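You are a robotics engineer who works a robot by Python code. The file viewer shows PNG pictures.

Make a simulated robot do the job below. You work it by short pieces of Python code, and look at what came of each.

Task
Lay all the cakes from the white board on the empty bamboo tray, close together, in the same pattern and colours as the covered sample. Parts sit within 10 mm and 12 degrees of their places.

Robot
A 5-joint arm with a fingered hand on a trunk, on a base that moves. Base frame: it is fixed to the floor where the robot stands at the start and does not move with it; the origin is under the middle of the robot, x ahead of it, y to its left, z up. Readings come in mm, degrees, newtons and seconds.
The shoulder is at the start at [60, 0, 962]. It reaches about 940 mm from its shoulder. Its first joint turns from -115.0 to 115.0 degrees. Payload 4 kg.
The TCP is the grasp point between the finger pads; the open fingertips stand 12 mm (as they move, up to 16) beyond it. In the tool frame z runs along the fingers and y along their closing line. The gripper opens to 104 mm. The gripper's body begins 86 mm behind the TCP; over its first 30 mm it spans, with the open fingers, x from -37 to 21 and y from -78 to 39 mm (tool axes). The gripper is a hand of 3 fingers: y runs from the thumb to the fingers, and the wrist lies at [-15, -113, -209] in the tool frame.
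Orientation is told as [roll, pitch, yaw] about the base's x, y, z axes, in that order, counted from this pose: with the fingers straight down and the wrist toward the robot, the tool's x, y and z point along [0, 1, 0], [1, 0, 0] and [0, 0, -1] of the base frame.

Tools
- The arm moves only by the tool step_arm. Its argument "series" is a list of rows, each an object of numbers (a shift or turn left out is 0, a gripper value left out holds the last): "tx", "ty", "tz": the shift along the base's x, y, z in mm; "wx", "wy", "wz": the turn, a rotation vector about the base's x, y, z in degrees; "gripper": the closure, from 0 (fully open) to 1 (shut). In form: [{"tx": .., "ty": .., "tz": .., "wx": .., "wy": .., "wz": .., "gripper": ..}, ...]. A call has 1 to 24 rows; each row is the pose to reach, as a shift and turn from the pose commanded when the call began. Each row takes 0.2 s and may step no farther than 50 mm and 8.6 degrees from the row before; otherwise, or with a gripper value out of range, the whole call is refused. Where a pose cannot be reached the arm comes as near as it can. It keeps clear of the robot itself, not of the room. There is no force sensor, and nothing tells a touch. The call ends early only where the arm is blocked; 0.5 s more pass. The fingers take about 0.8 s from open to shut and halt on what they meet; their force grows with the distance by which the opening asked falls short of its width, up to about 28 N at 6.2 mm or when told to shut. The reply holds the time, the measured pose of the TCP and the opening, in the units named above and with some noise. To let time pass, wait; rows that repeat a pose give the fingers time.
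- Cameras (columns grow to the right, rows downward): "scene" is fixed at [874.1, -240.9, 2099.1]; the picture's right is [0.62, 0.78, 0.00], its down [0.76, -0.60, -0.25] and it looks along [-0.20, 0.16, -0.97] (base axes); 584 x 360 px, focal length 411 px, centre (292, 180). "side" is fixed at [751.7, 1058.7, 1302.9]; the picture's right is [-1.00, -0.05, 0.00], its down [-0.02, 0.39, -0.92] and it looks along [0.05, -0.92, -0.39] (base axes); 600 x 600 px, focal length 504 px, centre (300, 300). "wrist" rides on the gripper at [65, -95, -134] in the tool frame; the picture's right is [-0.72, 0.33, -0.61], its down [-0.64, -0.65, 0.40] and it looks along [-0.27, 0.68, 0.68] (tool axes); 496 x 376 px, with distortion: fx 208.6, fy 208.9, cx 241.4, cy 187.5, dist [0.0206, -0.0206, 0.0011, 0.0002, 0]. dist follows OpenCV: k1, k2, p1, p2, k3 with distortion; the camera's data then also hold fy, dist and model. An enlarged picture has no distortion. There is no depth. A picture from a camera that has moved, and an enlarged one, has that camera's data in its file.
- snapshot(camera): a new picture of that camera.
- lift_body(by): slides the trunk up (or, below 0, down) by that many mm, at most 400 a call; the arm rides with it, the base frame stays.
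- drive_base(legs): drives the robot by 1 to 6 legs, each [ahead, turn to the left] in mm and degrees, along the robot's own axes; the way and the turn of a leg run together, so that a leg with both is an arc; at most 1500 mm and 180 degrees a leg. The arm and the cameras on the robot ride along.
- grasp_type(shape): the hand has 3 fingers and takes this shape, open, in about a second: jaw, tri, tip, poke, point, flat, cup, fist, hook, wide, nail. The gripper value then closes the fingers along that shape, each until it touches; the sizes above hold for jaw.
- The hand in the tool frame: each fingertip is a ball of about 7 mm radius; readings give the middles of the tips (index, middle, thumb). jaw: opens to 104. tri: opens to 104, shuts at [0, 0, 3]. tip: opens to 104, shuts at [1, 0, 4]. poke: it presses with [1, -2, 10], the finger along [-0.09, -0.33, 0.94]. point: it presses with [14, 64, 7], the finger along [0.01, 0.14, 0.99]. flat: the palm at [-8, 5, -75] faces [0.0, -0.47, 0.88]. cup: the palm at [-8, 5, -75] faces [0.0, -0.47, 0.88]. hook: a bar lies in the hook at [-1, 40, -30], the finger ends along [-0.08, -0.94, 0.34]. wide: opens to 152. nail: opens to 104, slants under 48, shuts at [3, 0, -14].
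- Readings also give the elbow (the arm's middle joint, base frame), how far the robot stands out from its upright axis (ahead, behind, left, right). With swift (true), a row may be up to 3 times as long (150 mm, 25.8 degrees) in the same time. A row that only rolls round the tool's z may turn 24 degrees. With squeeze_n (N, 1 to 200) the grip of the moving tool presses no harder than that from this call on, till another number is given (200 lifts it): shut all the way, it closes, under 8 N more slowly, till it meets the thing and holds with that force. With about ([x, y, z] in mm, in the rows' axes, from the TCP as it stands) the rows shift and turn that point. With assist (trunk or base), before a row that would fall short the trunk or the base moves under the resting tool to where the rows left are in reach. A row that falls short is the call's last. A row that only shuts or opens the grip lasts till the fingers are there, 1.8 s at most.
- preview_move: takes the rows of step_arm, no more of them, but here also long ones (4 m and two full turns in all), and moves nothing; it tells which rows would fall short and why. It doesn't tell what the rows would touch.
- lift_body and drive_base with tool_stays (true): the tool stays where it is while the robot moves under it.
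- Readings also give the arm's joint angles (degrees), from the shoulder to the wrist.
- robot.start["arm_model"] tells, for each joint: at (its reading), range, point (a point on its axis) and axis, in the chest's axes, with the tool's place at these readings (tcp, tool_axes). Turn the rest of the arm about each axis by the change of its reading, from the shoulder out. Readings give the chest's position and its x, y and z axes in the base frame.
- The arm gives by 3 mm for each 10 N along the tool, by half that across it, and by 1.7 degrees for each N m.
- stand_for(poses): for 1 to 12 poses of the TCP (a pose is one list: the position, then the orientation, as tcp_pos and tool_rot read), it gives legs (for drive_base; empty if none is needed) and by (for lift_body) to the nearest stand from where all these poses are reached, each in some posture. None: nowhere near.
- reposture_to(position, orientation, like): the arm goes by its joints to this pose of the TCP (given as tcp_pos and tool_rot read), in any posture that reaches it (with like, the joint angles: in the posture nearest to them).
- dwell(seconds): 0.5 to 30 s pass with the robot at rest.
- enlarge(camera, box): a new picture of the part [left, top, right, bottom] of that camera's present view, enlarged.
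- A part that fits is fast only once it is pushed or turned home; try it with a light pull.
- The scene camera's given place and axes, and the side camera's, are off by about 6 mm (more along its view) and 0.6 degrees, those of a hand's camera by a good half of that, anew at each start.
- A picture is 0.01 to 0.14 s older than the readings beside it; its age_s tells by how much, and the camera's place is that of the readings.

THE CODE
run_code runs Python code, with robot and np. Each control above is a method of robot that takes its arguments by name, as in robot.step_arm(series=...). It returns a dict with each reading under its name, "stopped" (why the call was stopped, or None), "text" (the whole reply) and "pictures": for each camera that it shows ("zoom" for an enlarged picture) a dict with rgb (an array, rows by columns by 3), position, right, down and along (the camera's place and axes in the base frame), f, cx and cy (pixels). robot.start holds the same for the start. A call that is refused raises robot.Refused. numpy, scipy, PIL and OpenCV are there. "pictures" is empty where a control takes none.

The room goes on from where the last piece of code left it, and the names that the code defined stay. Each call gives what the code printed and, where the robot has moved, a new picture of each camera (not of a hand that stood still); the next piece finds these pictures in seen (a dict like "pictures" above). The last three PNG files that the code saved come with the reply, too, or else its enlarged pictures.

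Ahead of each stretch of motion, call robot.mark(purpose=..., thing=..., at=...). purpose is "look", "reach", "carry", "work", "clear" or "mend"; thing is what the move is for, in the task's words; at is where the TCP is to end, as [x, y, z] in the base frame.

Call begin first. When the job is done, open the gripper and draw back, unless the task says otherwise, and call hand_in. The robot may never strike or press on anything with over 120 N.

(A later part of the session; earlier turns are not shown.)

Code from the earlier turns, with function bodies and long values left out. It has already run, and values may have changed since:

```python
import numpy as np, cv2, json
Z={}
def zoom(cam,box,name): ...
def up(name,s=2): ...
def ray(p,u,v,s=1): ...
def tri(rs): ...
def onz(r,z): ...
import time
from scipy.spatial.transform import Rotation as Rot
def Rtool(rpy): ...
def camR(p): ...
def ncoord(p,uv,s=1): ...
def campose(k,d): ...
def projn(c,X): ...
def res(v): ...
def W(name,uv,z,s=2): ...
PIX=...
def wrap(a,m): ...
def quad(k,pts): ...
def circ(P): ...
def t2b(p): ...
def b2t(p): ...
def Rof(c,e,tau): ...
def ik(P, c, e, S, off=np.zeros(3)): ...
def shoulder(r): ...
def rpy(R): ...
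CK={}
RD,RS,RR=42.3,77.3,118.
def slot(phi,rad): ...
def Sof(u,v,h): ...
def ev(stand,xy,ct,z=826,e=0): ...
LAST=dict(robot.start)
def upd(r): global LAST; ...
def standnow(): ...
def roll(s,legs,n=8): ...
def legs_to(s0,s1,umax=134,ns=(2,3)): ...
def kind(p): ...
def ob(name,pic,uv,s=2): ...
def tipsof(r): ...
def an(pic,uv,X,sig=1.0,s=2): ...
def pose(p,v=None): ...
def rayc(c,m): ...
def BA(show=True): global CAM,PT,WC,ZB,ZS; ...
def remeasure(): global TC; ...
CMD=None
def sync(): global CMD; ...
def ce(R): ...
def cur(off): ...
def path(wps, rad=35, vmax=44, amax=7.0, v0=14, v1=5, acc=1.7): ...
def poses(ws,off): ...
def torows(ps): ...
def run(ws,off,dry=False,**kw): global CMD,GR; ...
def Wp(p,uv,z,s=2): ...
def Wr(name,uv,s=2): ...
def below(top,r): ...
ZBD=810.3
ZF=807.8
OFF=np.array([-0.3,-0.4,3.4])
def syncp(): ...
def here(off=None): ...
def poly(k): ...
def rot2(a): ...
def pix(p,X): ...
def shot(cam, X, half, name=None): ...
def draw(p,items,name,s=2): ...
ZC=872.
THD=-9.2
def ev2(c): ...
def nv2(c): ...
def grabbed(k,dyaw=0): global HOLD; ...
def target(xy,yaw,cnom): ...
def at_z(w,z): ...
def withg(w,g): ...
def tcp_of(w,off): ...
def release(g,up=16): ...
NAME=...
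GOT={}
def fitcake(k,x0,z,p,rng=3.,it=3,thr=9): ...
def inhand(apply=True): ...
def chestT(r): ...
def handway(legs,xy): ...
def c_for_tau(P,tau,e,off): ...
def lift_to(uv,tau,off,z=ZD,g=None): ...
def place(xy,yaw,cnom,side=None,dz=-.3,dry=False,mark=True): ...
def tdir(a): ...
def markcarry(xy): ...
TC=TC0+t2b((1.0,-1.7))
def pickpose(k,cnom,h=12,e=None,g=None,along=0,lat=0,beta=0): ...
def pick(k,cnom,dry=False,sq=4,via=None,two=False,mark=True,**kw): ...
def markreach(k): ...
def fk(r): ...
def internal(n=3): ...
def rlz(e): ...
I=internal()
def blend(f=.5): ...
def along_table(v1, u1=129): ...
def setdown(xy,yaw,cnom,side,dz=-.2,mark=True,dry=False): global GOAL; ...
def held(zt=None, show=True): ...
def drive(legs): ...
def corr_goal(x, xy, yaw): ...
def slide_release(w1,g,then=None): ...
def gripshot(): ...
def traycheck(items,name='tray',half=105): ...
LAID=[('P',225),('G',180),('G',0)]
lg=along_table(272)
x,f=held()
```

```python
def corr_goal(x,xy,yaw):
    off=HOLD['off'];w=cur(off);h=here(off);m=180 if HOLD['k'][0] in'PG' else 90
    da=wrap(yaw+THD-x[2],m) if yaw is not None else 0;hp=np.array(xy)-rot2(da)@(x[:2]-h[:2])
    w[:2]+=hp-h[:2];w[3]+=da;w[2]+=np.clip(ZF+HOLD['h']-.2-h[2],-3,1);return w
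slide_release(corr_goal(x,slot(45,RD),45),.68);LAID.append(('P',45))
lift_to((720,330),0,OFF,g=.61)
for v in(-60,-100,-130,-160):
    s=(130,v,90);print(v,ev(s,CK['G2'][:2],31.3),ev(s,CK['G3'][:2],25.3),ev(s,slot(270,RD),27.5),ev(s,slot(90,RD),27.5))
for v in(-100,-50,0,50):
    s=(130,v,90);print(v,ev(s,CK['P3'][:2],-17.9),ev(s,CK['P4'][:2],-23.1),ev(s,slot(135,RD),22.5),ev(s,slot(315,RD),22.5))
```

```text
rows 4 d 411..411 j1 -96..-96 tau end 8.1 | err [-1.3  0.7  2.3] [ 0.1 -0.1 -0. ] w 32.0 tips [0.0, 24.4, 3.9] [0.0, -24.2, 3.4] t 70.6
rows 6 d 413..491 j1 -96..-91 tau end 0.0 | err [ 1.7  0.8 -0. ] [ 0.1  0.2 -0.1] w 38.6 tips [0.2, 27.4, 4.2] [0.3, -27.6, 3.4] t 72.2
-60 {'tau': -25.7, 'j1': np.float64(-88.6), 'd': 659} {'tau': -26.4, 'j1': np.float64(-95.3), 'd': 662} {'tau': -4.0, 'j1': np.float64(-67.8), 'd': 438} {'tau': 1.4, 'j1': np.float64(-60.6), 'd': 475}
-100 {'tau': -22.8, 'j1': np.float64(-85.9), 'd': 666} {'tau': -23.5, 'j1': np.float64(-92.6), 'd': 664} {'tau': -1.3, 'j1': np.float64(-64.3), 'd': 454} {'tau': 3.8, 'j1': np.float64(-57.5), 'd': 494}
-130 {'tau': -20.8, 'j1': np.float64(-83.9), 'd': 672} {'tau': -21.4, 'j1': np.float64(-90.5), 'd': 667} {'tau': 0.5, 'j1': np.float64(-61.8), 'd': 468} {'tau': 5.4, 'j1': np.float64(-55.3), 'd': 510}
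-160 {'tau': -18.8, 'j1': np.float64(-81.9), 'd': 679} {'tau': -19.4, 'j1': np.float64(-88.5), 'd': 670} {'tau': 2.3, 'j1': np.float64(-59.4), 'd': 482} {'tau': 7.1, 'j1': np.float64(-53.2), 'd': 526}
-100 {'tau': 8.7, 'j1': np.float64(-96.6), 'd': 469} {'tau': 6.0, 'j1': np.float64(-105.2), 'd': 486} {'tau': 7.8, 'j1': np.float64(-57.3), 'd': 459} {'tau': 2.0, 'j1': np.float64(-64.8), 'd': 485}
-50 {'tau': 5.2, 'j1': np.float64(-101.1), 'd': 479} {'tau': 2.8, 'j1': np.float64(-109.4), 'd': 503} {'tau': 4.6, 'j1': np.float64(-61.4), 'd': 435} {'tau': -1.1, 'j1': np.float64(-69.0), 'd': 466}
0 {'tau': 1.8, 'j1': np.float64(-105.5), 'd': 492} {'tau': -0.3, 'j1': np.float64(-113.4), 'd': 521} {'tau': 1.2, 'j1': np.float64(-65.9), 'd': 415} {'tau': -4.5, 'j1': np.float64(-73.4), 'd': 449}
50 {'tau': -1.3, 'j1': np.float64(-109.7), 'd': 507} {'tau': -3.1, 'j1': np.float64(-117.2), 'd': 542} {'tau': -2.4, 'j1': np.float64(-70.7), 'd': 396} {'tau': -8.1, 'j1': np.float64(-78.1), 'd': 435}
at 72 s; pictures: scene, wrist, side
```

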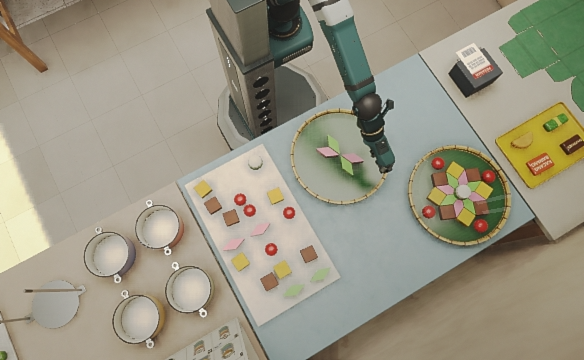

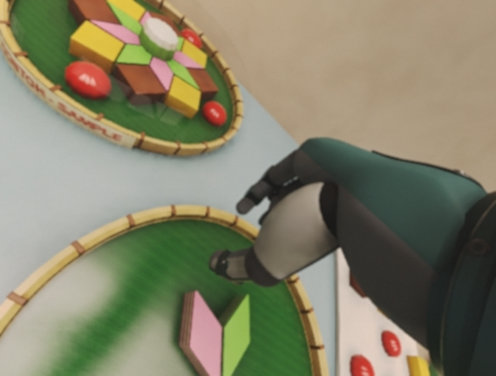

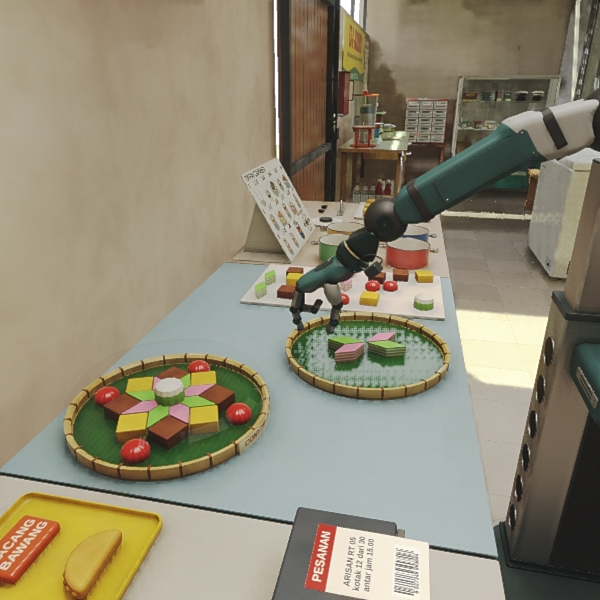

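```python
def drive(legs):
    r=upd(robot.drive_base(legs=legs))
    if r['stopped']:raise RuntimeError(r['text'])
    sync();CMD[0]=internal(2);print('drove',legs,'stand',standnow().round(1),'err',rlz(np.array(r['tcp_pos'])-CMD[0]),'w',r['grip_width'],'t',r['clock'])
print('before',rlz(np.array(LAST['tcp_pos'])-internal(2)),rlz(CMD[0]-internal(2)))
markreach('G2')
lg=along_table(-112,130);print(lg,roll(standnow(),lg)[-1],handway(lg,cur(OFF)[:2]))
drive(lg)
pick('G2',31,beta=5,h=12.5,e=1,g=.61,mark=False)
traycheck(LAID)
```

```text
before [ 2.   1.1 -1.6] [ 0.4  0.  -1.6]
[[-378.3, 0.7]] [ 128.62908236 -111.98266344   90.32747381] [[719, 237], [719, 144], [719, 52], [719, -41]]
drove [[-378.3, 0.7]] stand [ 129.7 -112.2   90.8] err [-0.3  1.2 -0.8] w 38.6 t 74.6
rows 14 d 502..668 j1 -90..-86 tau end -22.2 | err [ 0.2 -1.1 -0.8] [-0. -0. -0.] w 25.5 tips [0.2, 19.5, 4.0] [-0.4, -22.2, 2.7] t 78.5
{'k': 'G2', 'off': array([-0.1, -0.8,  3.4]), 'lat': np.float64(0.8), 'along': np.float64(0.7), 'dyaw': np.float64(62.5), 'h': np.float64(11.6), 'e': np.float64(1.0), 'dist': np.float64(41.7), 'tau': np.float64(-22.2)}
P 225 radial 0.2 tangential 0.5 turn -0.5 [16, 16, 16, 16]
G 180 radial -0.3 tangential -0.5 turn -0.5 [16, 16, 16, 16]
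G 0 radial -1.1 tangential -0.2 turn 0.4 [16, 16, 16, 16]
P 45 radial -0.4 tangential 0.8 turn 0.5 [16, 16, 16, 16]
at 79 s; pictures: scene, wrist, side, grip.png, tray.png
```

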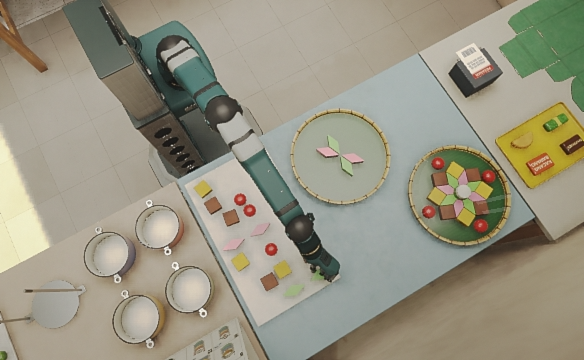

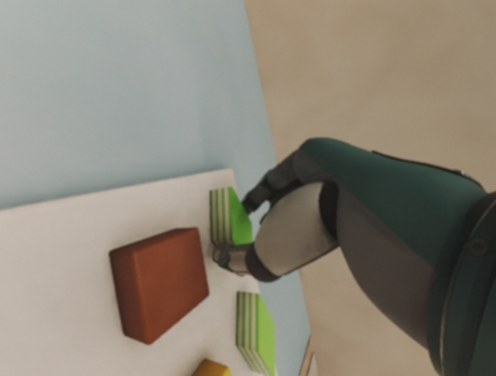

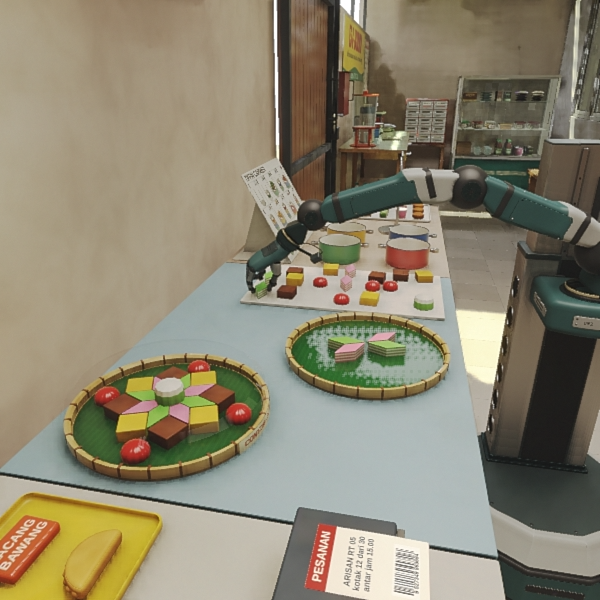

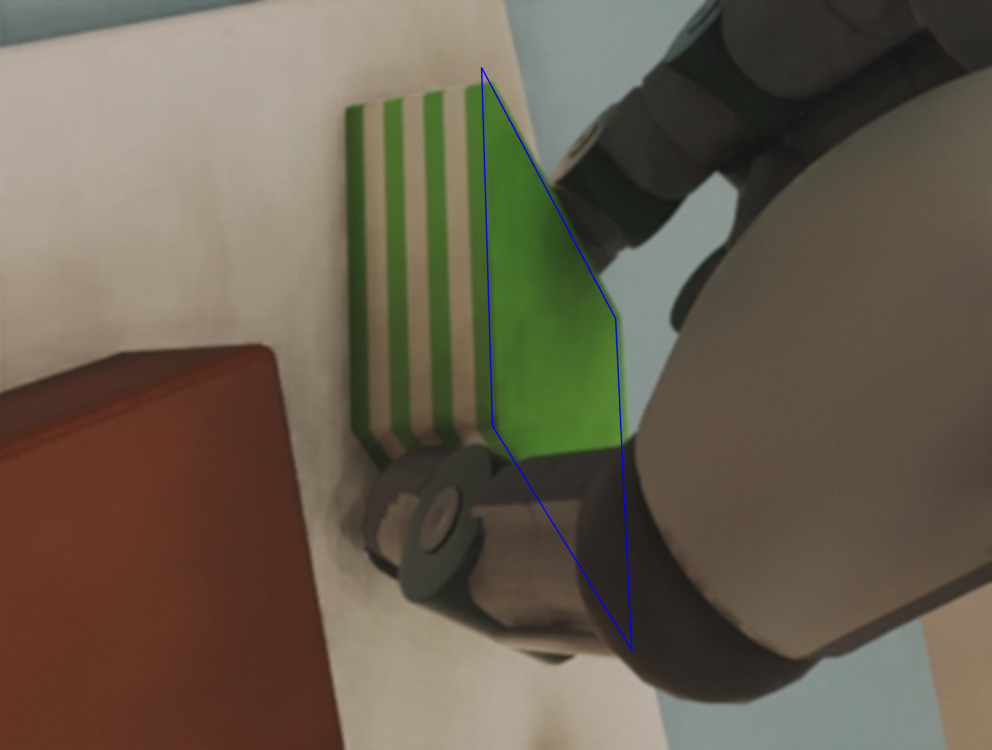

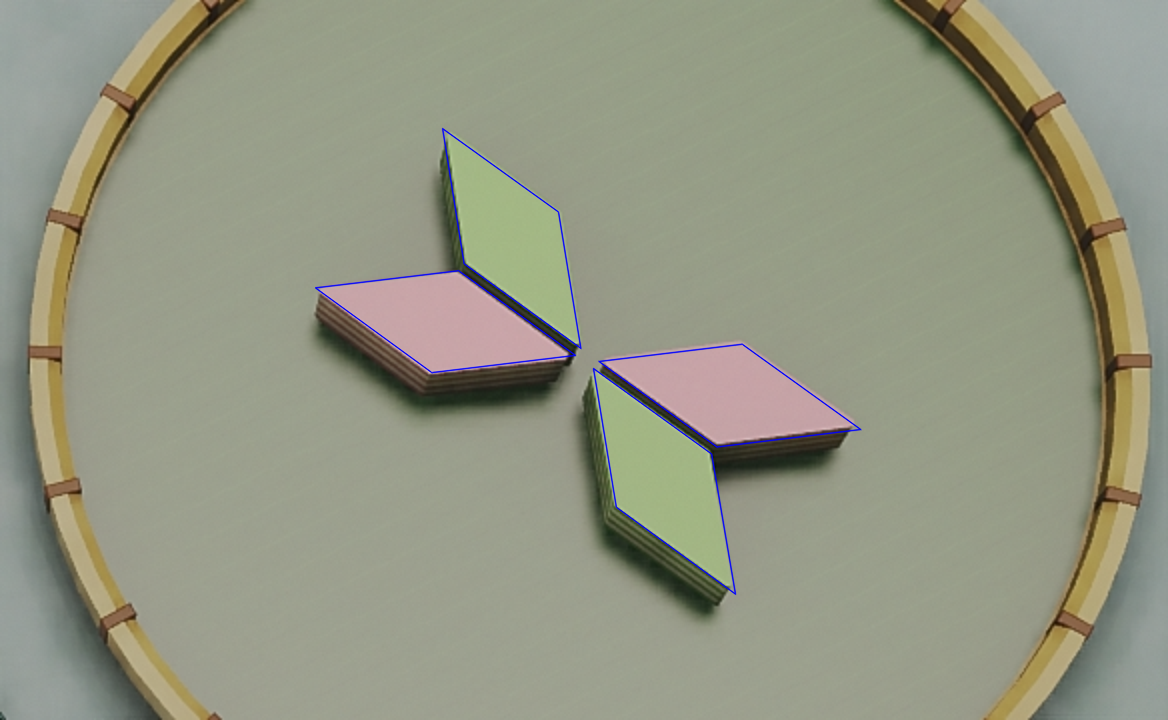

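```python
def heldside(x):draw(shot('side',np.r_[x[:2],ZS],65),[(HOLD['k'],x,ZS,(0,0,255)),(HOLD['k'],x,ZF,(255,255,255))],'held_d',1)
setdown(slot(270,RD),90,27.5,6*tdir(310),dz=-.5)
x,f=held();heldside(x)
```

```text
rows 17 d 458..668 j1 -86..-65 tau end -1.0 | err [ 0.9 -0.5  1.5] [-0.2  0.2 -0.1] w 24.5 tips [0.2, 19.5, 4.0] [-0.4, -22.2, 2.7] t 82.2
tilt change 21.0 err rlz [ 0.7 -0.7  1.5]
scene minus readings: along -0.6 lat -0.8 turn 2.5 ([0, 14, 15, 0], -0.1)
at 82 s; pictures: scene, wrist, side, held_s.png, held_w.png, held_d.png
```

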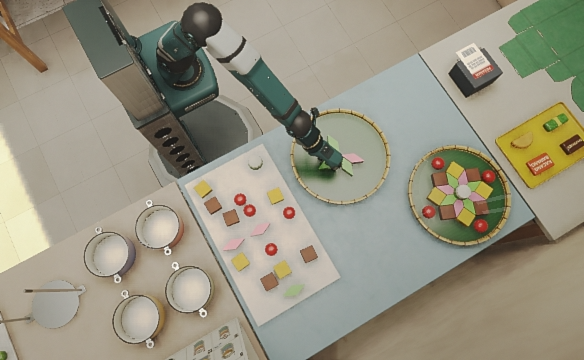

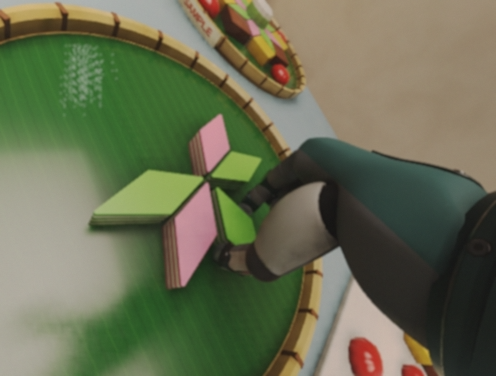

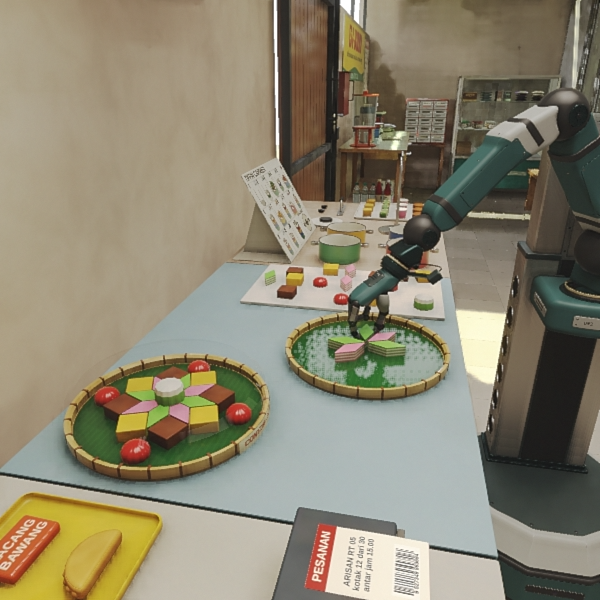

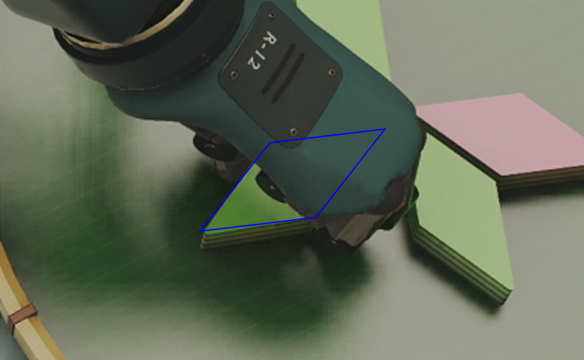

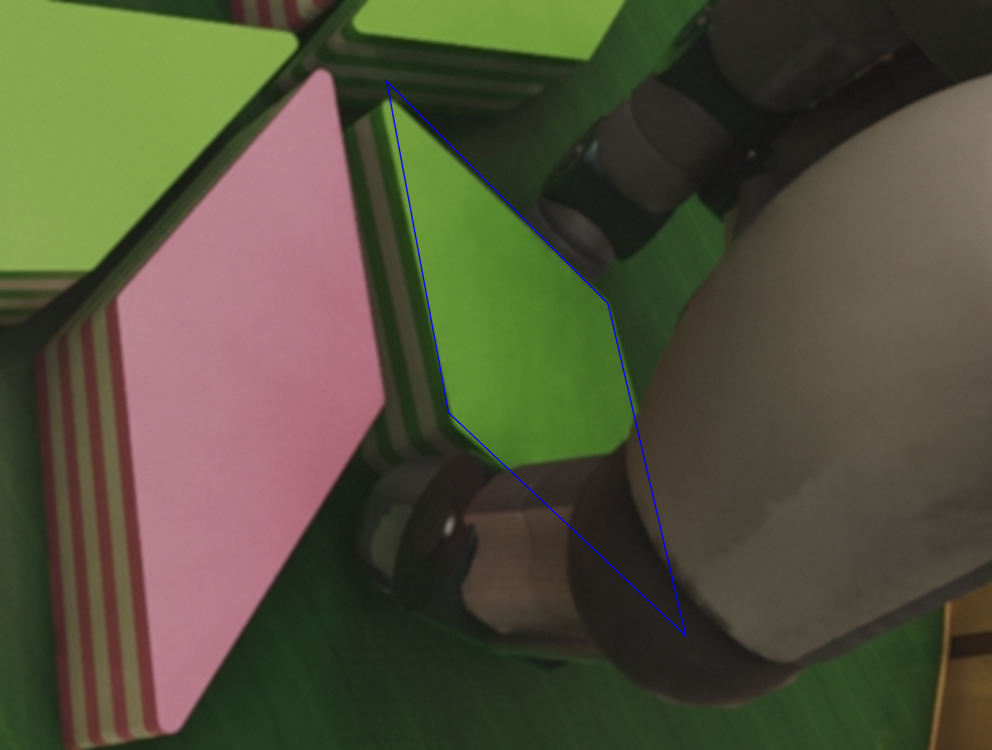

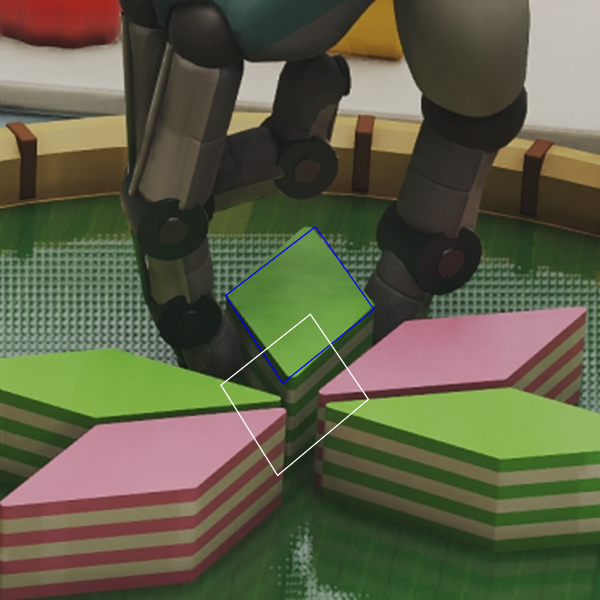

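```python
slide_release(corr_goal(f[0],slot(270,RD),90),.69);LAID.append(('G',270));blend()
pick('G3',25,beta=4,h=12.5,e=1,g=.61)
traycheck(LAID)
```

```text
rows 5 d 456..458 j1 -64..-64 tau end 1.2 | err [0.9 0.3 0.9] [-0.2 -0.1  0.4] w 31.0 tips [0.1, 24.1, 3.8] [0.3, -25.3, 3.5] t 84.3
rows 20 d 457..668 j1 -92..-64 tau end -21.5 | err [-0.6 -0.1  0.1] [-0.1  0.1  0. ] w 24.2 tips [-0.3, 17.7, 4.6] [0.5, -21.9, 2.5] t 89.4
{'k': 'G3', 'off': array([ 0.1, -1.6,  3.6]), 'lat': np.float64(-0.4), 'along': np.float64(1.9), 'dyaw': np.float64(63.5), 'h': np.float64(12.3), 'e': np.float64(1.0), 'dist': np.float64(39.7), 'tau': np.float64(-21.5)}
P 225 radial 0.2 tangential 0.5 turn -0.5 [16, 16, 16, 16]
G 180 radial -0.3 tangential -0.5 turn -0.5 [16, 16, 16, 16]
G 0 radial -1.1 tangential -0.2 turn 0.4 [16, 16, 16, 16]
P 45 radial -0.4 tangential 0.9 turn 0.5 [16, 16, 16, 16]
G 270 radial -0.8 tangential 0.9 turn 0.6 [16, 16, 16, 16]
at 89 s; pictures: scene, wrist, side, grip.png, tray.png
```

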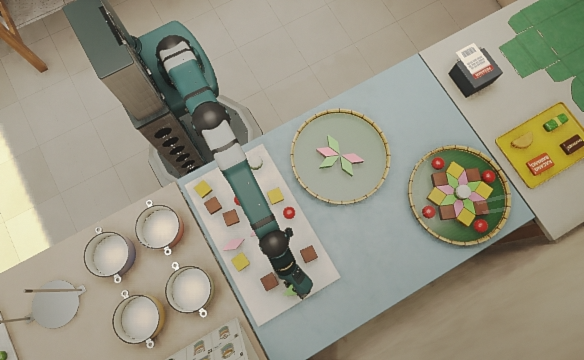

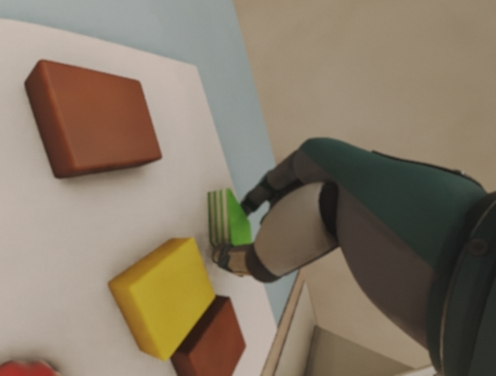

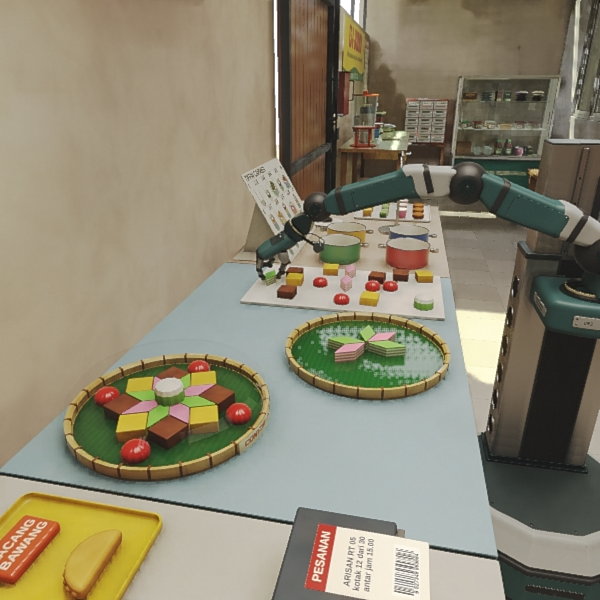

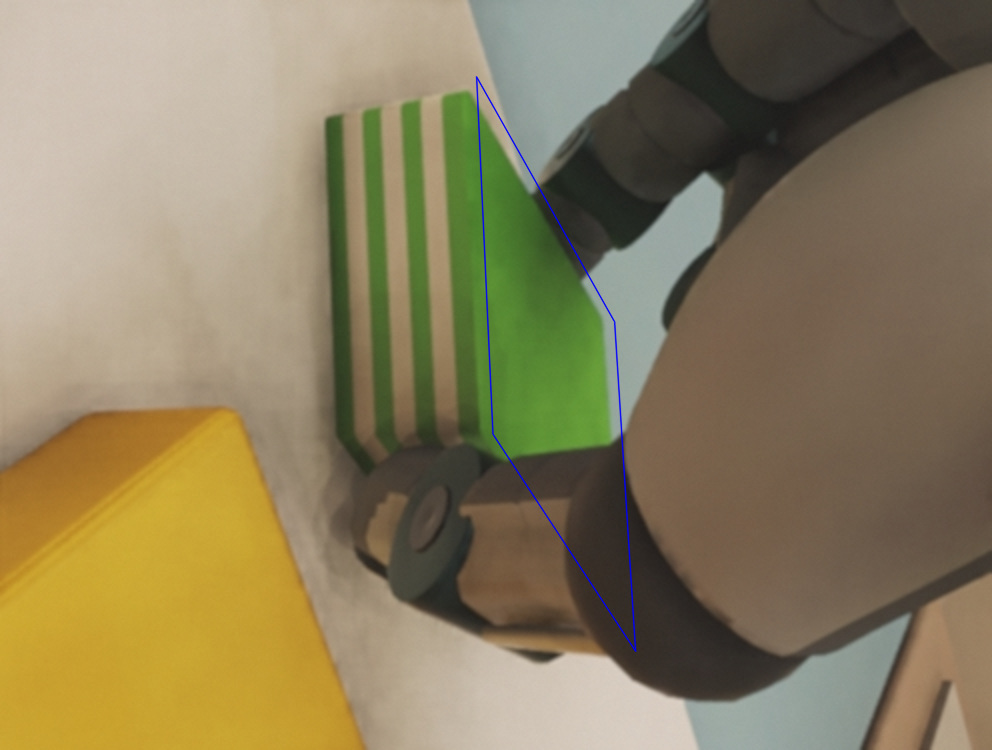

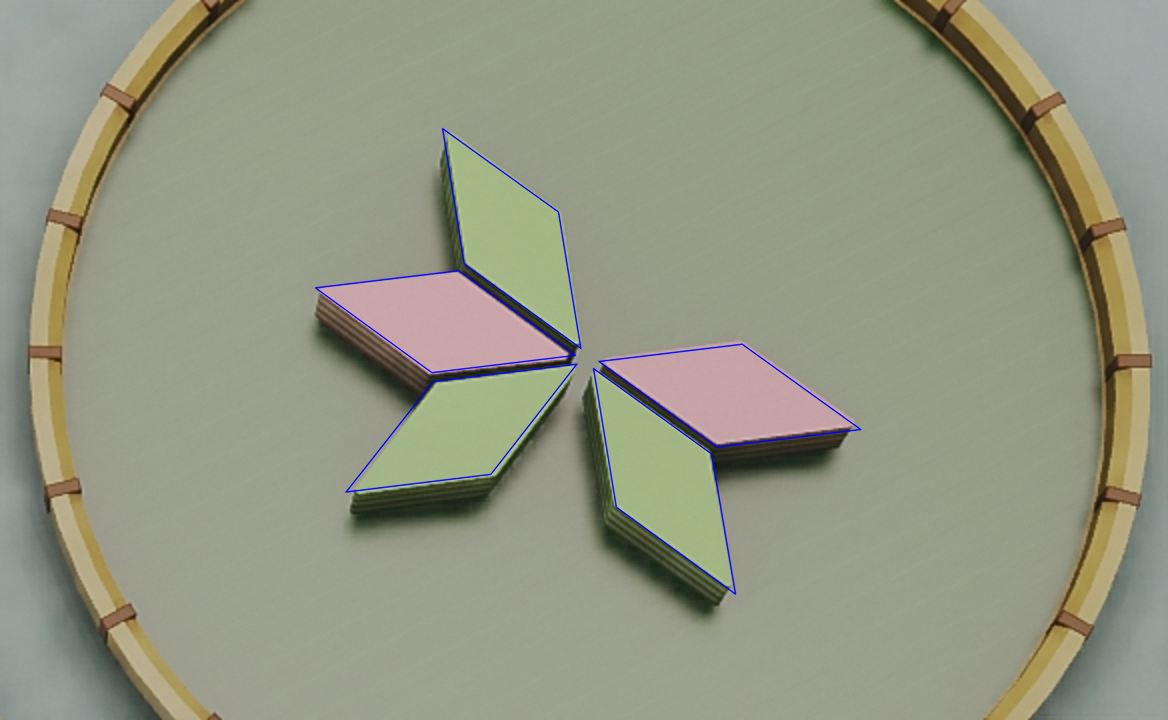

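```python
HOLD['dyaw']+=1.5
setdown(slot(90,RD),90,25,6.5*tdir(128),dz=-1.0)
x,f=held();heldside(x)
```

```text
rows 21 d 496..669 j1 -92..-57 tau end 6.8 | err [ 0.3 -0.4  0.4] [-0.1 -0.1 -0.2] w 22.4 tips [0.3, 17.3, 4.1] [0.0, -20.2, 3.4] t 93.9
tilt change 28.2 err rlz [ 0.1 -0.5  0.4]
scene minus readings: along 1.2 lat -0.2 turn 0.7 ([0, 10, 12, 0], -0.1)
at 94 s; pictures: scene, wrist, side, held_s.png, held_w.png, held_d.png
```

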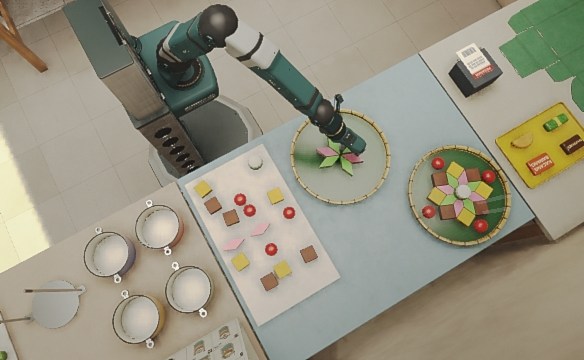

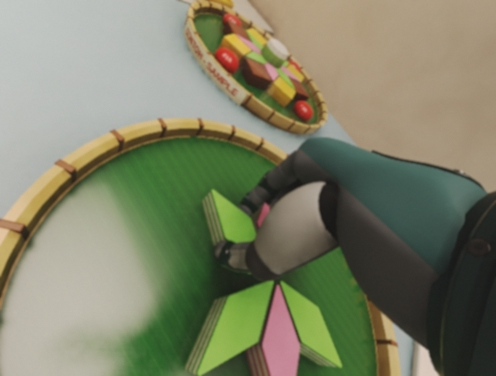

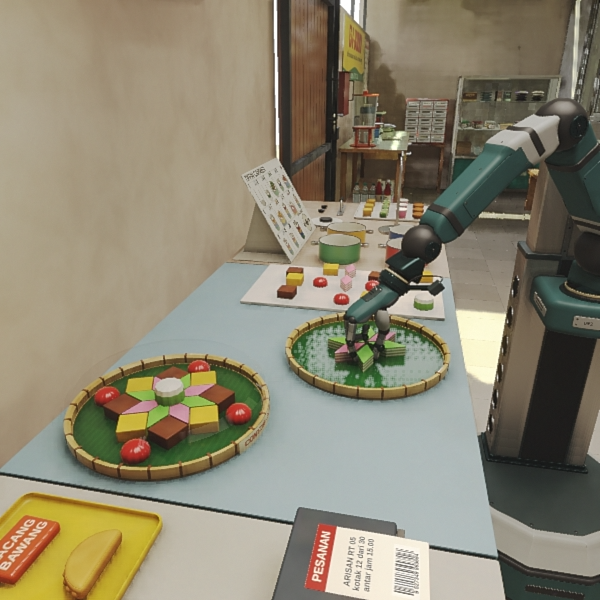

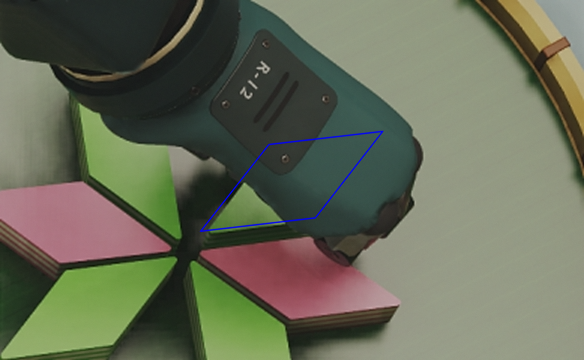

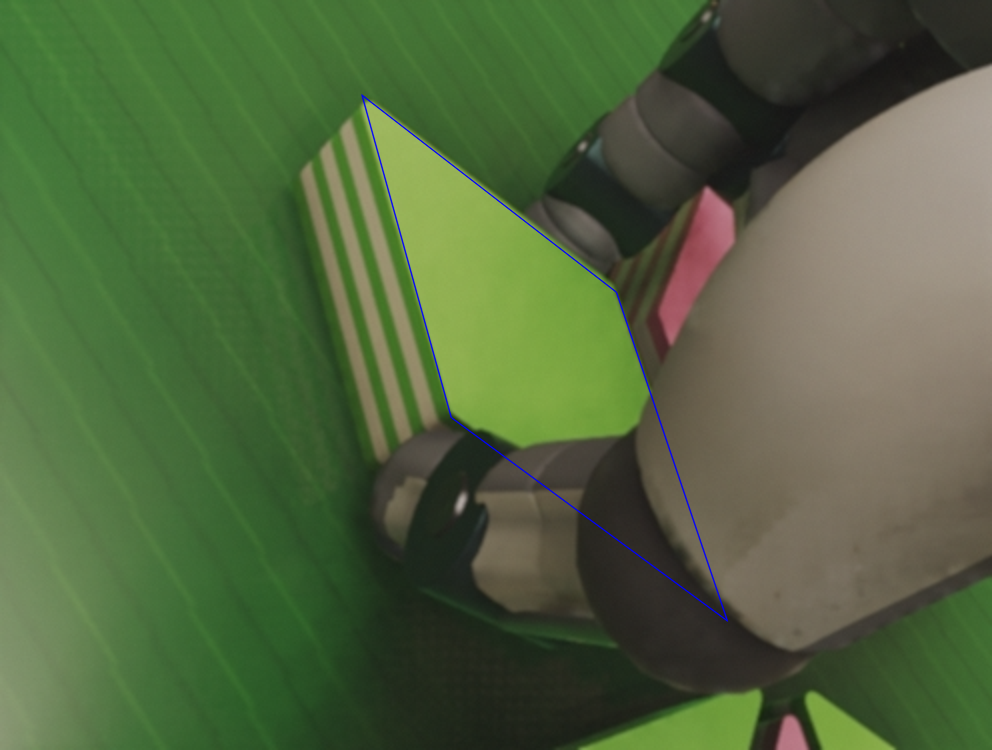

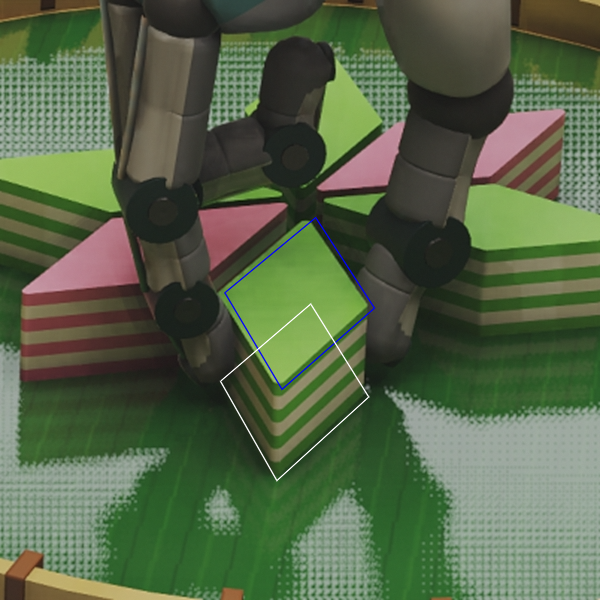

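```python
slide_release(corr_goal((f[0]+x)/2,slot(90,RD),90),.70);LAID.append(('G',90));blend()
pick('P3',4.6,beta=-22.5,lat=14.5,h=13.5,e=1.5,g=.69,sq=3)
traycheck(LAID)
h=here(HOLD['off']);p=shot('scene',np.r_[CK['P3'][:2],ZB],60);f=fitcake('P',CK['P3'],ZB,p,rng=4,it=4);print(f,CK['P3']);draw(p,[('P',CK['P3'],ZB,(0,0,255))],'tmp',1)
```

```text
rows 4 d 496..496 j1 -58..-57 tau end 6.5 | err [ 0.4  0.2 -1. ] [ 0.1 -0.1 -0.2] w 31.4 tips [-0.1, 22.9, 4.5] [0.3, -24.0, 3.2] t 95.7
rows 19 d 464..501 j1 -93..-58 tau end -5.2 | err [-0.2  0.5 -1.3] [-0.1  0.  -0. ] w 15.3 tips [0.2, 13.7, 3.4] [-0.3, -18.4, 2.6] t 100.5
{'k': 'P3', 'off': array([-0. , -1.8,  3. ]), 'lat': np.float64(-15.2), 'along': np.float64(1.7), 'dyaw': np.float64(90.0), 'h': np.float64(12.6), 'e': np.float64(1.5), 'dist': np.float64(32.1), 'tau': np.float64(-5.3)}
P 225 radial 0.2 tangential 0.5 turn -0.5 [16, 16, 16, 16]
G 180 radial -0.4 tangential -0.5 turn -0.5 [16, 16, 16, 16]
G 0 radial -1.1 tangential -0.2 turn 0.4 [16, 16, 16, 16]
P 45 radial -0.5 tangential 0.9 turn 0.5 [16, 16, 16, 16]
G 270 radial -0.7 tangential 1.0 turn 0.5 [16, 16, 16, 16]
G 90 radial 0.8 tangential 0.1 turn 0.5 [16, 16, 16, 16]
(array([ 688.60568781, -197.73484263,   86.5710647 ]), [0, 7, 16, 0], -0.1) [ 690.3497101  -196.607628     84.94655728]
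at 101 s; pictures: scene, wrist, side, grip.png, tray.png, tmp.png
```

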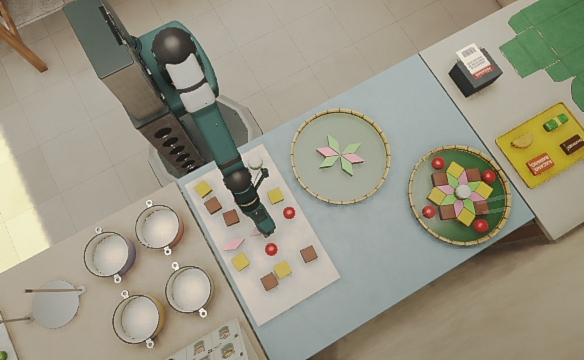

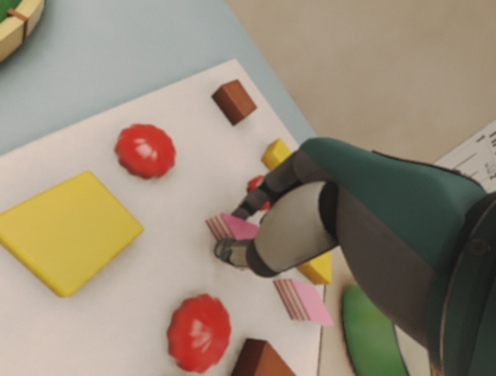

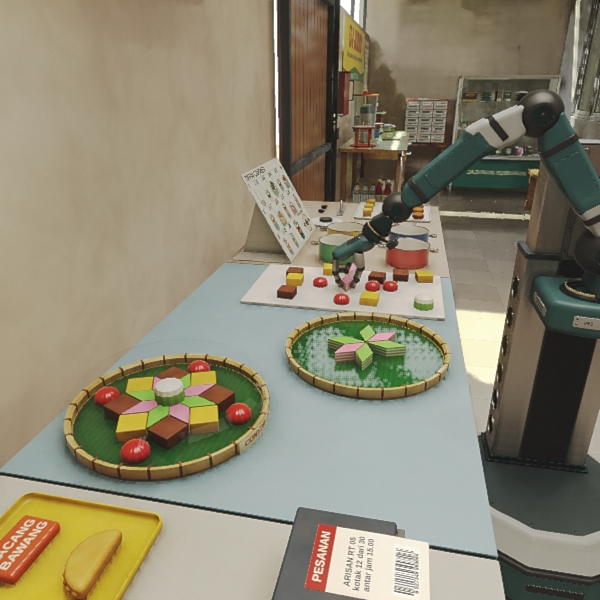

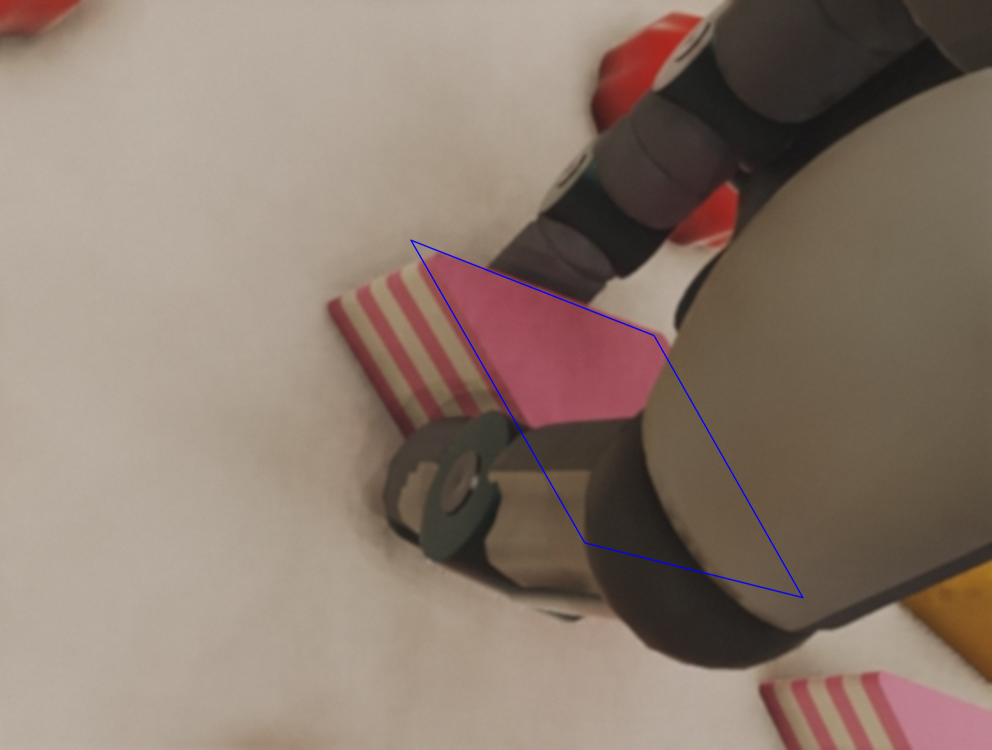

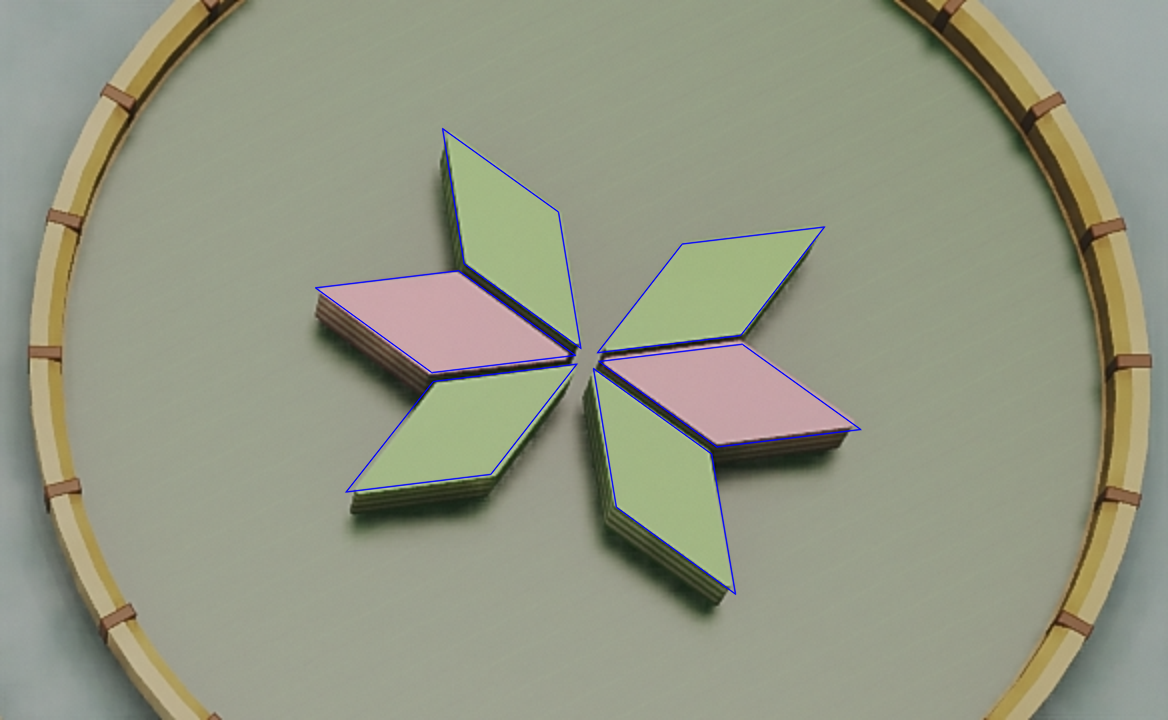

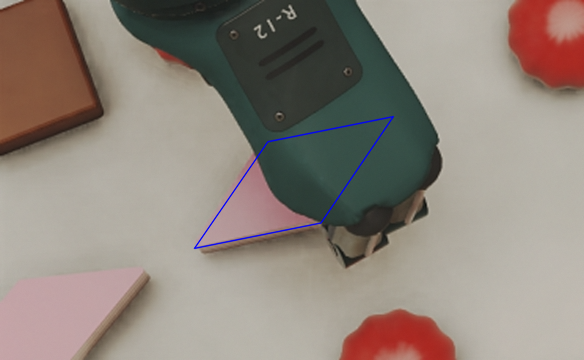

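```python
HOLD['lat']=-16.4;HOLD['dyaw']+=1.0
markcarry(slot(135,RD))
off=HOLD['off'];w0=cur(off)
run([at_z(w0,w0[2]+3),at_z(w0,w0[2]+9)],off)
def airview():
    h=here(HOLD['off']);x=np.r_[h[:2]+HOLD['lat']*nv2(h[3]),h[3]+HOLD['dyaw']];zb=h[2]-HOLD['h'];it=[(HOLD['k'],x,zb+22,(0,0,255)),(HOLD['k'],x,zb,(255,255,255))]
    draw(shot('wrist',h[:3],50),it,'held_w',2);draw(shot('side',np.r_[x[:2],zb+10],65),it,'held_d',1)
airview()
```

```text
rows 2 d 471..472 j1 -93..-93 tau end -5.2 | err [ 0.1  1.5 -2.9] [ 0.  -0.   0.1] w 15.4 tips [0.2, 13.7, 3.4] [-0.3, -18.4, 2.6] t 101.2
at 101 s; pictures: scene, wrist, side, held_w.png, held_d.png
```

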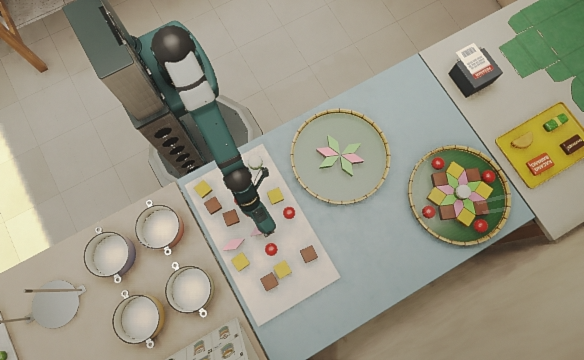

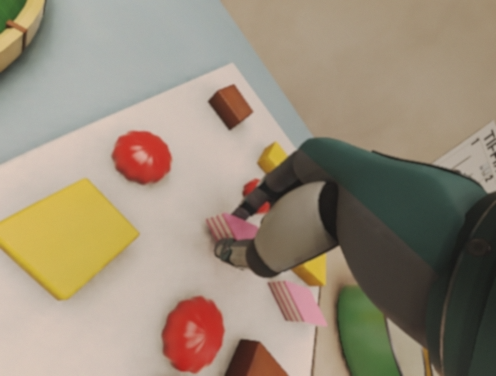

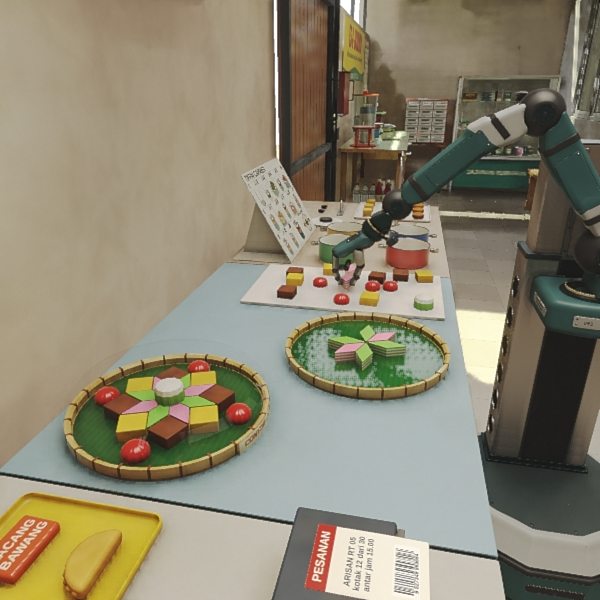

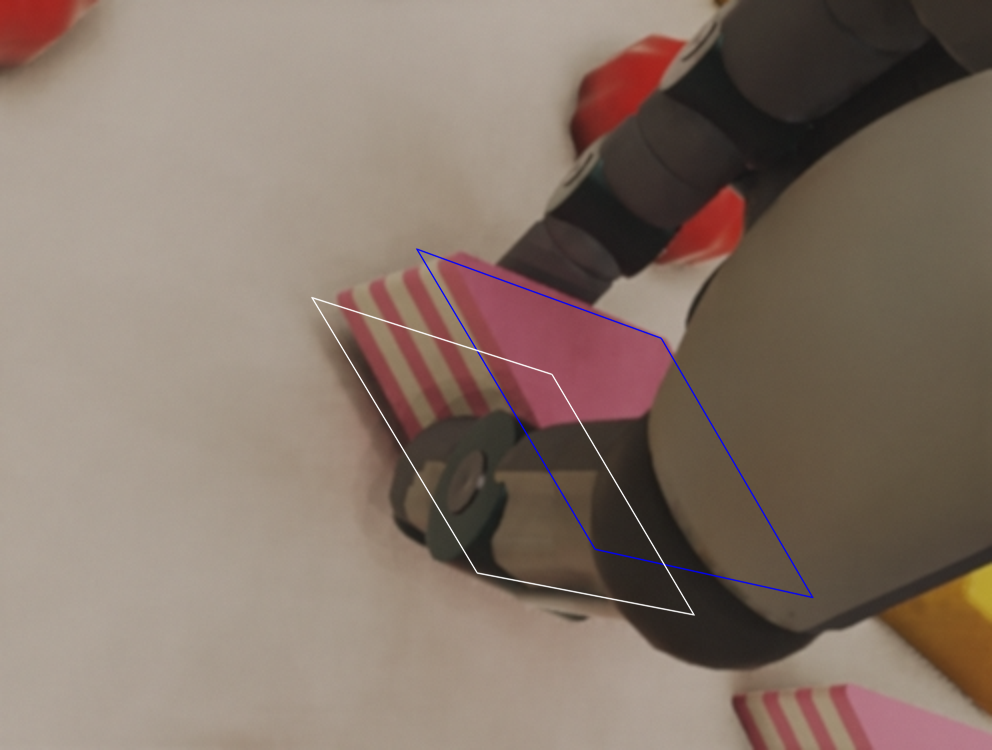

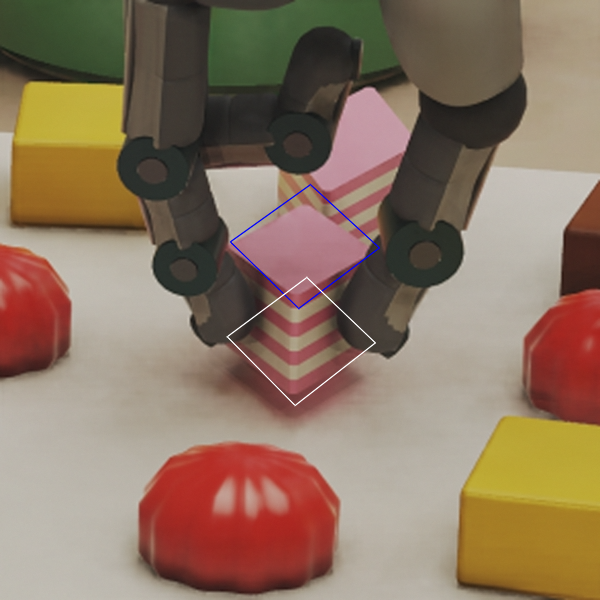

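```python
time.sleep(1.5)
airview()
```

```text
at 101 s; pictures: held_w.png, held_d.png
```

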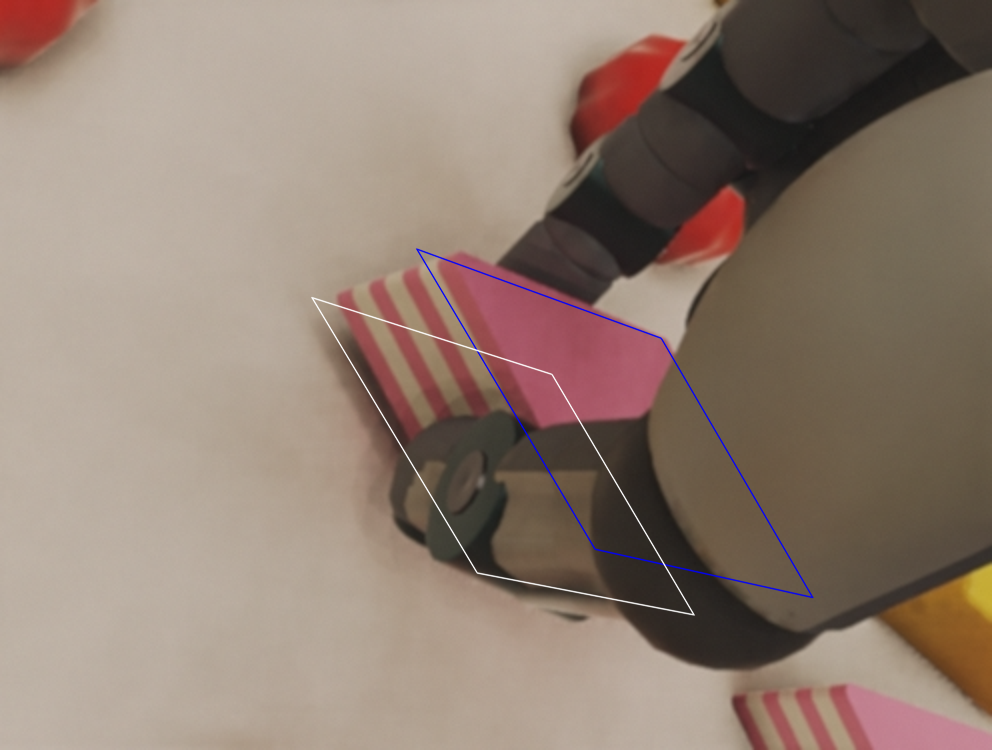

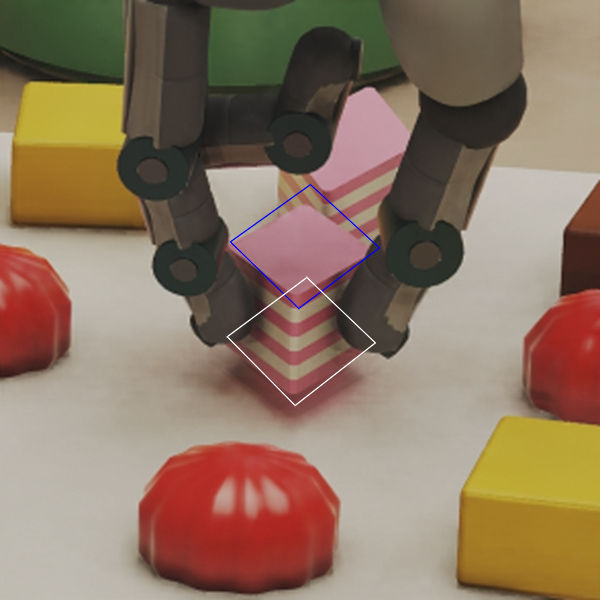

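```python
off=HOLD['off'];w0=cur(off);GOAL=target(slot(135,RD),135,45);wa=GOAL.copy();wa[:2]+=14*tdir(135);print(GOAL)
run(path([w0,at_z(w0,892),at_z(wa,892),at_z(wa,876)],rad=[35,14],v0=8,v1=6),off,squeeze_n=4.5)
airview()
```

```text
[628.42287204 201.74443478 820.37003913  34.75344272   1.49999435   1.        ]
rows 16 d 449..480 j1 -93..-53 tau end -4.7 | err [ 1.7 -0.9 -1.4] [ 0.1 -0.1 -0.3] w 15.8 tips [0.2, 13.7, 3.4] [1.1, -17.0, 3.5] t 104.8
at 105 s; pictures: scene, wrist, side, held_w.png, held_d.png
```

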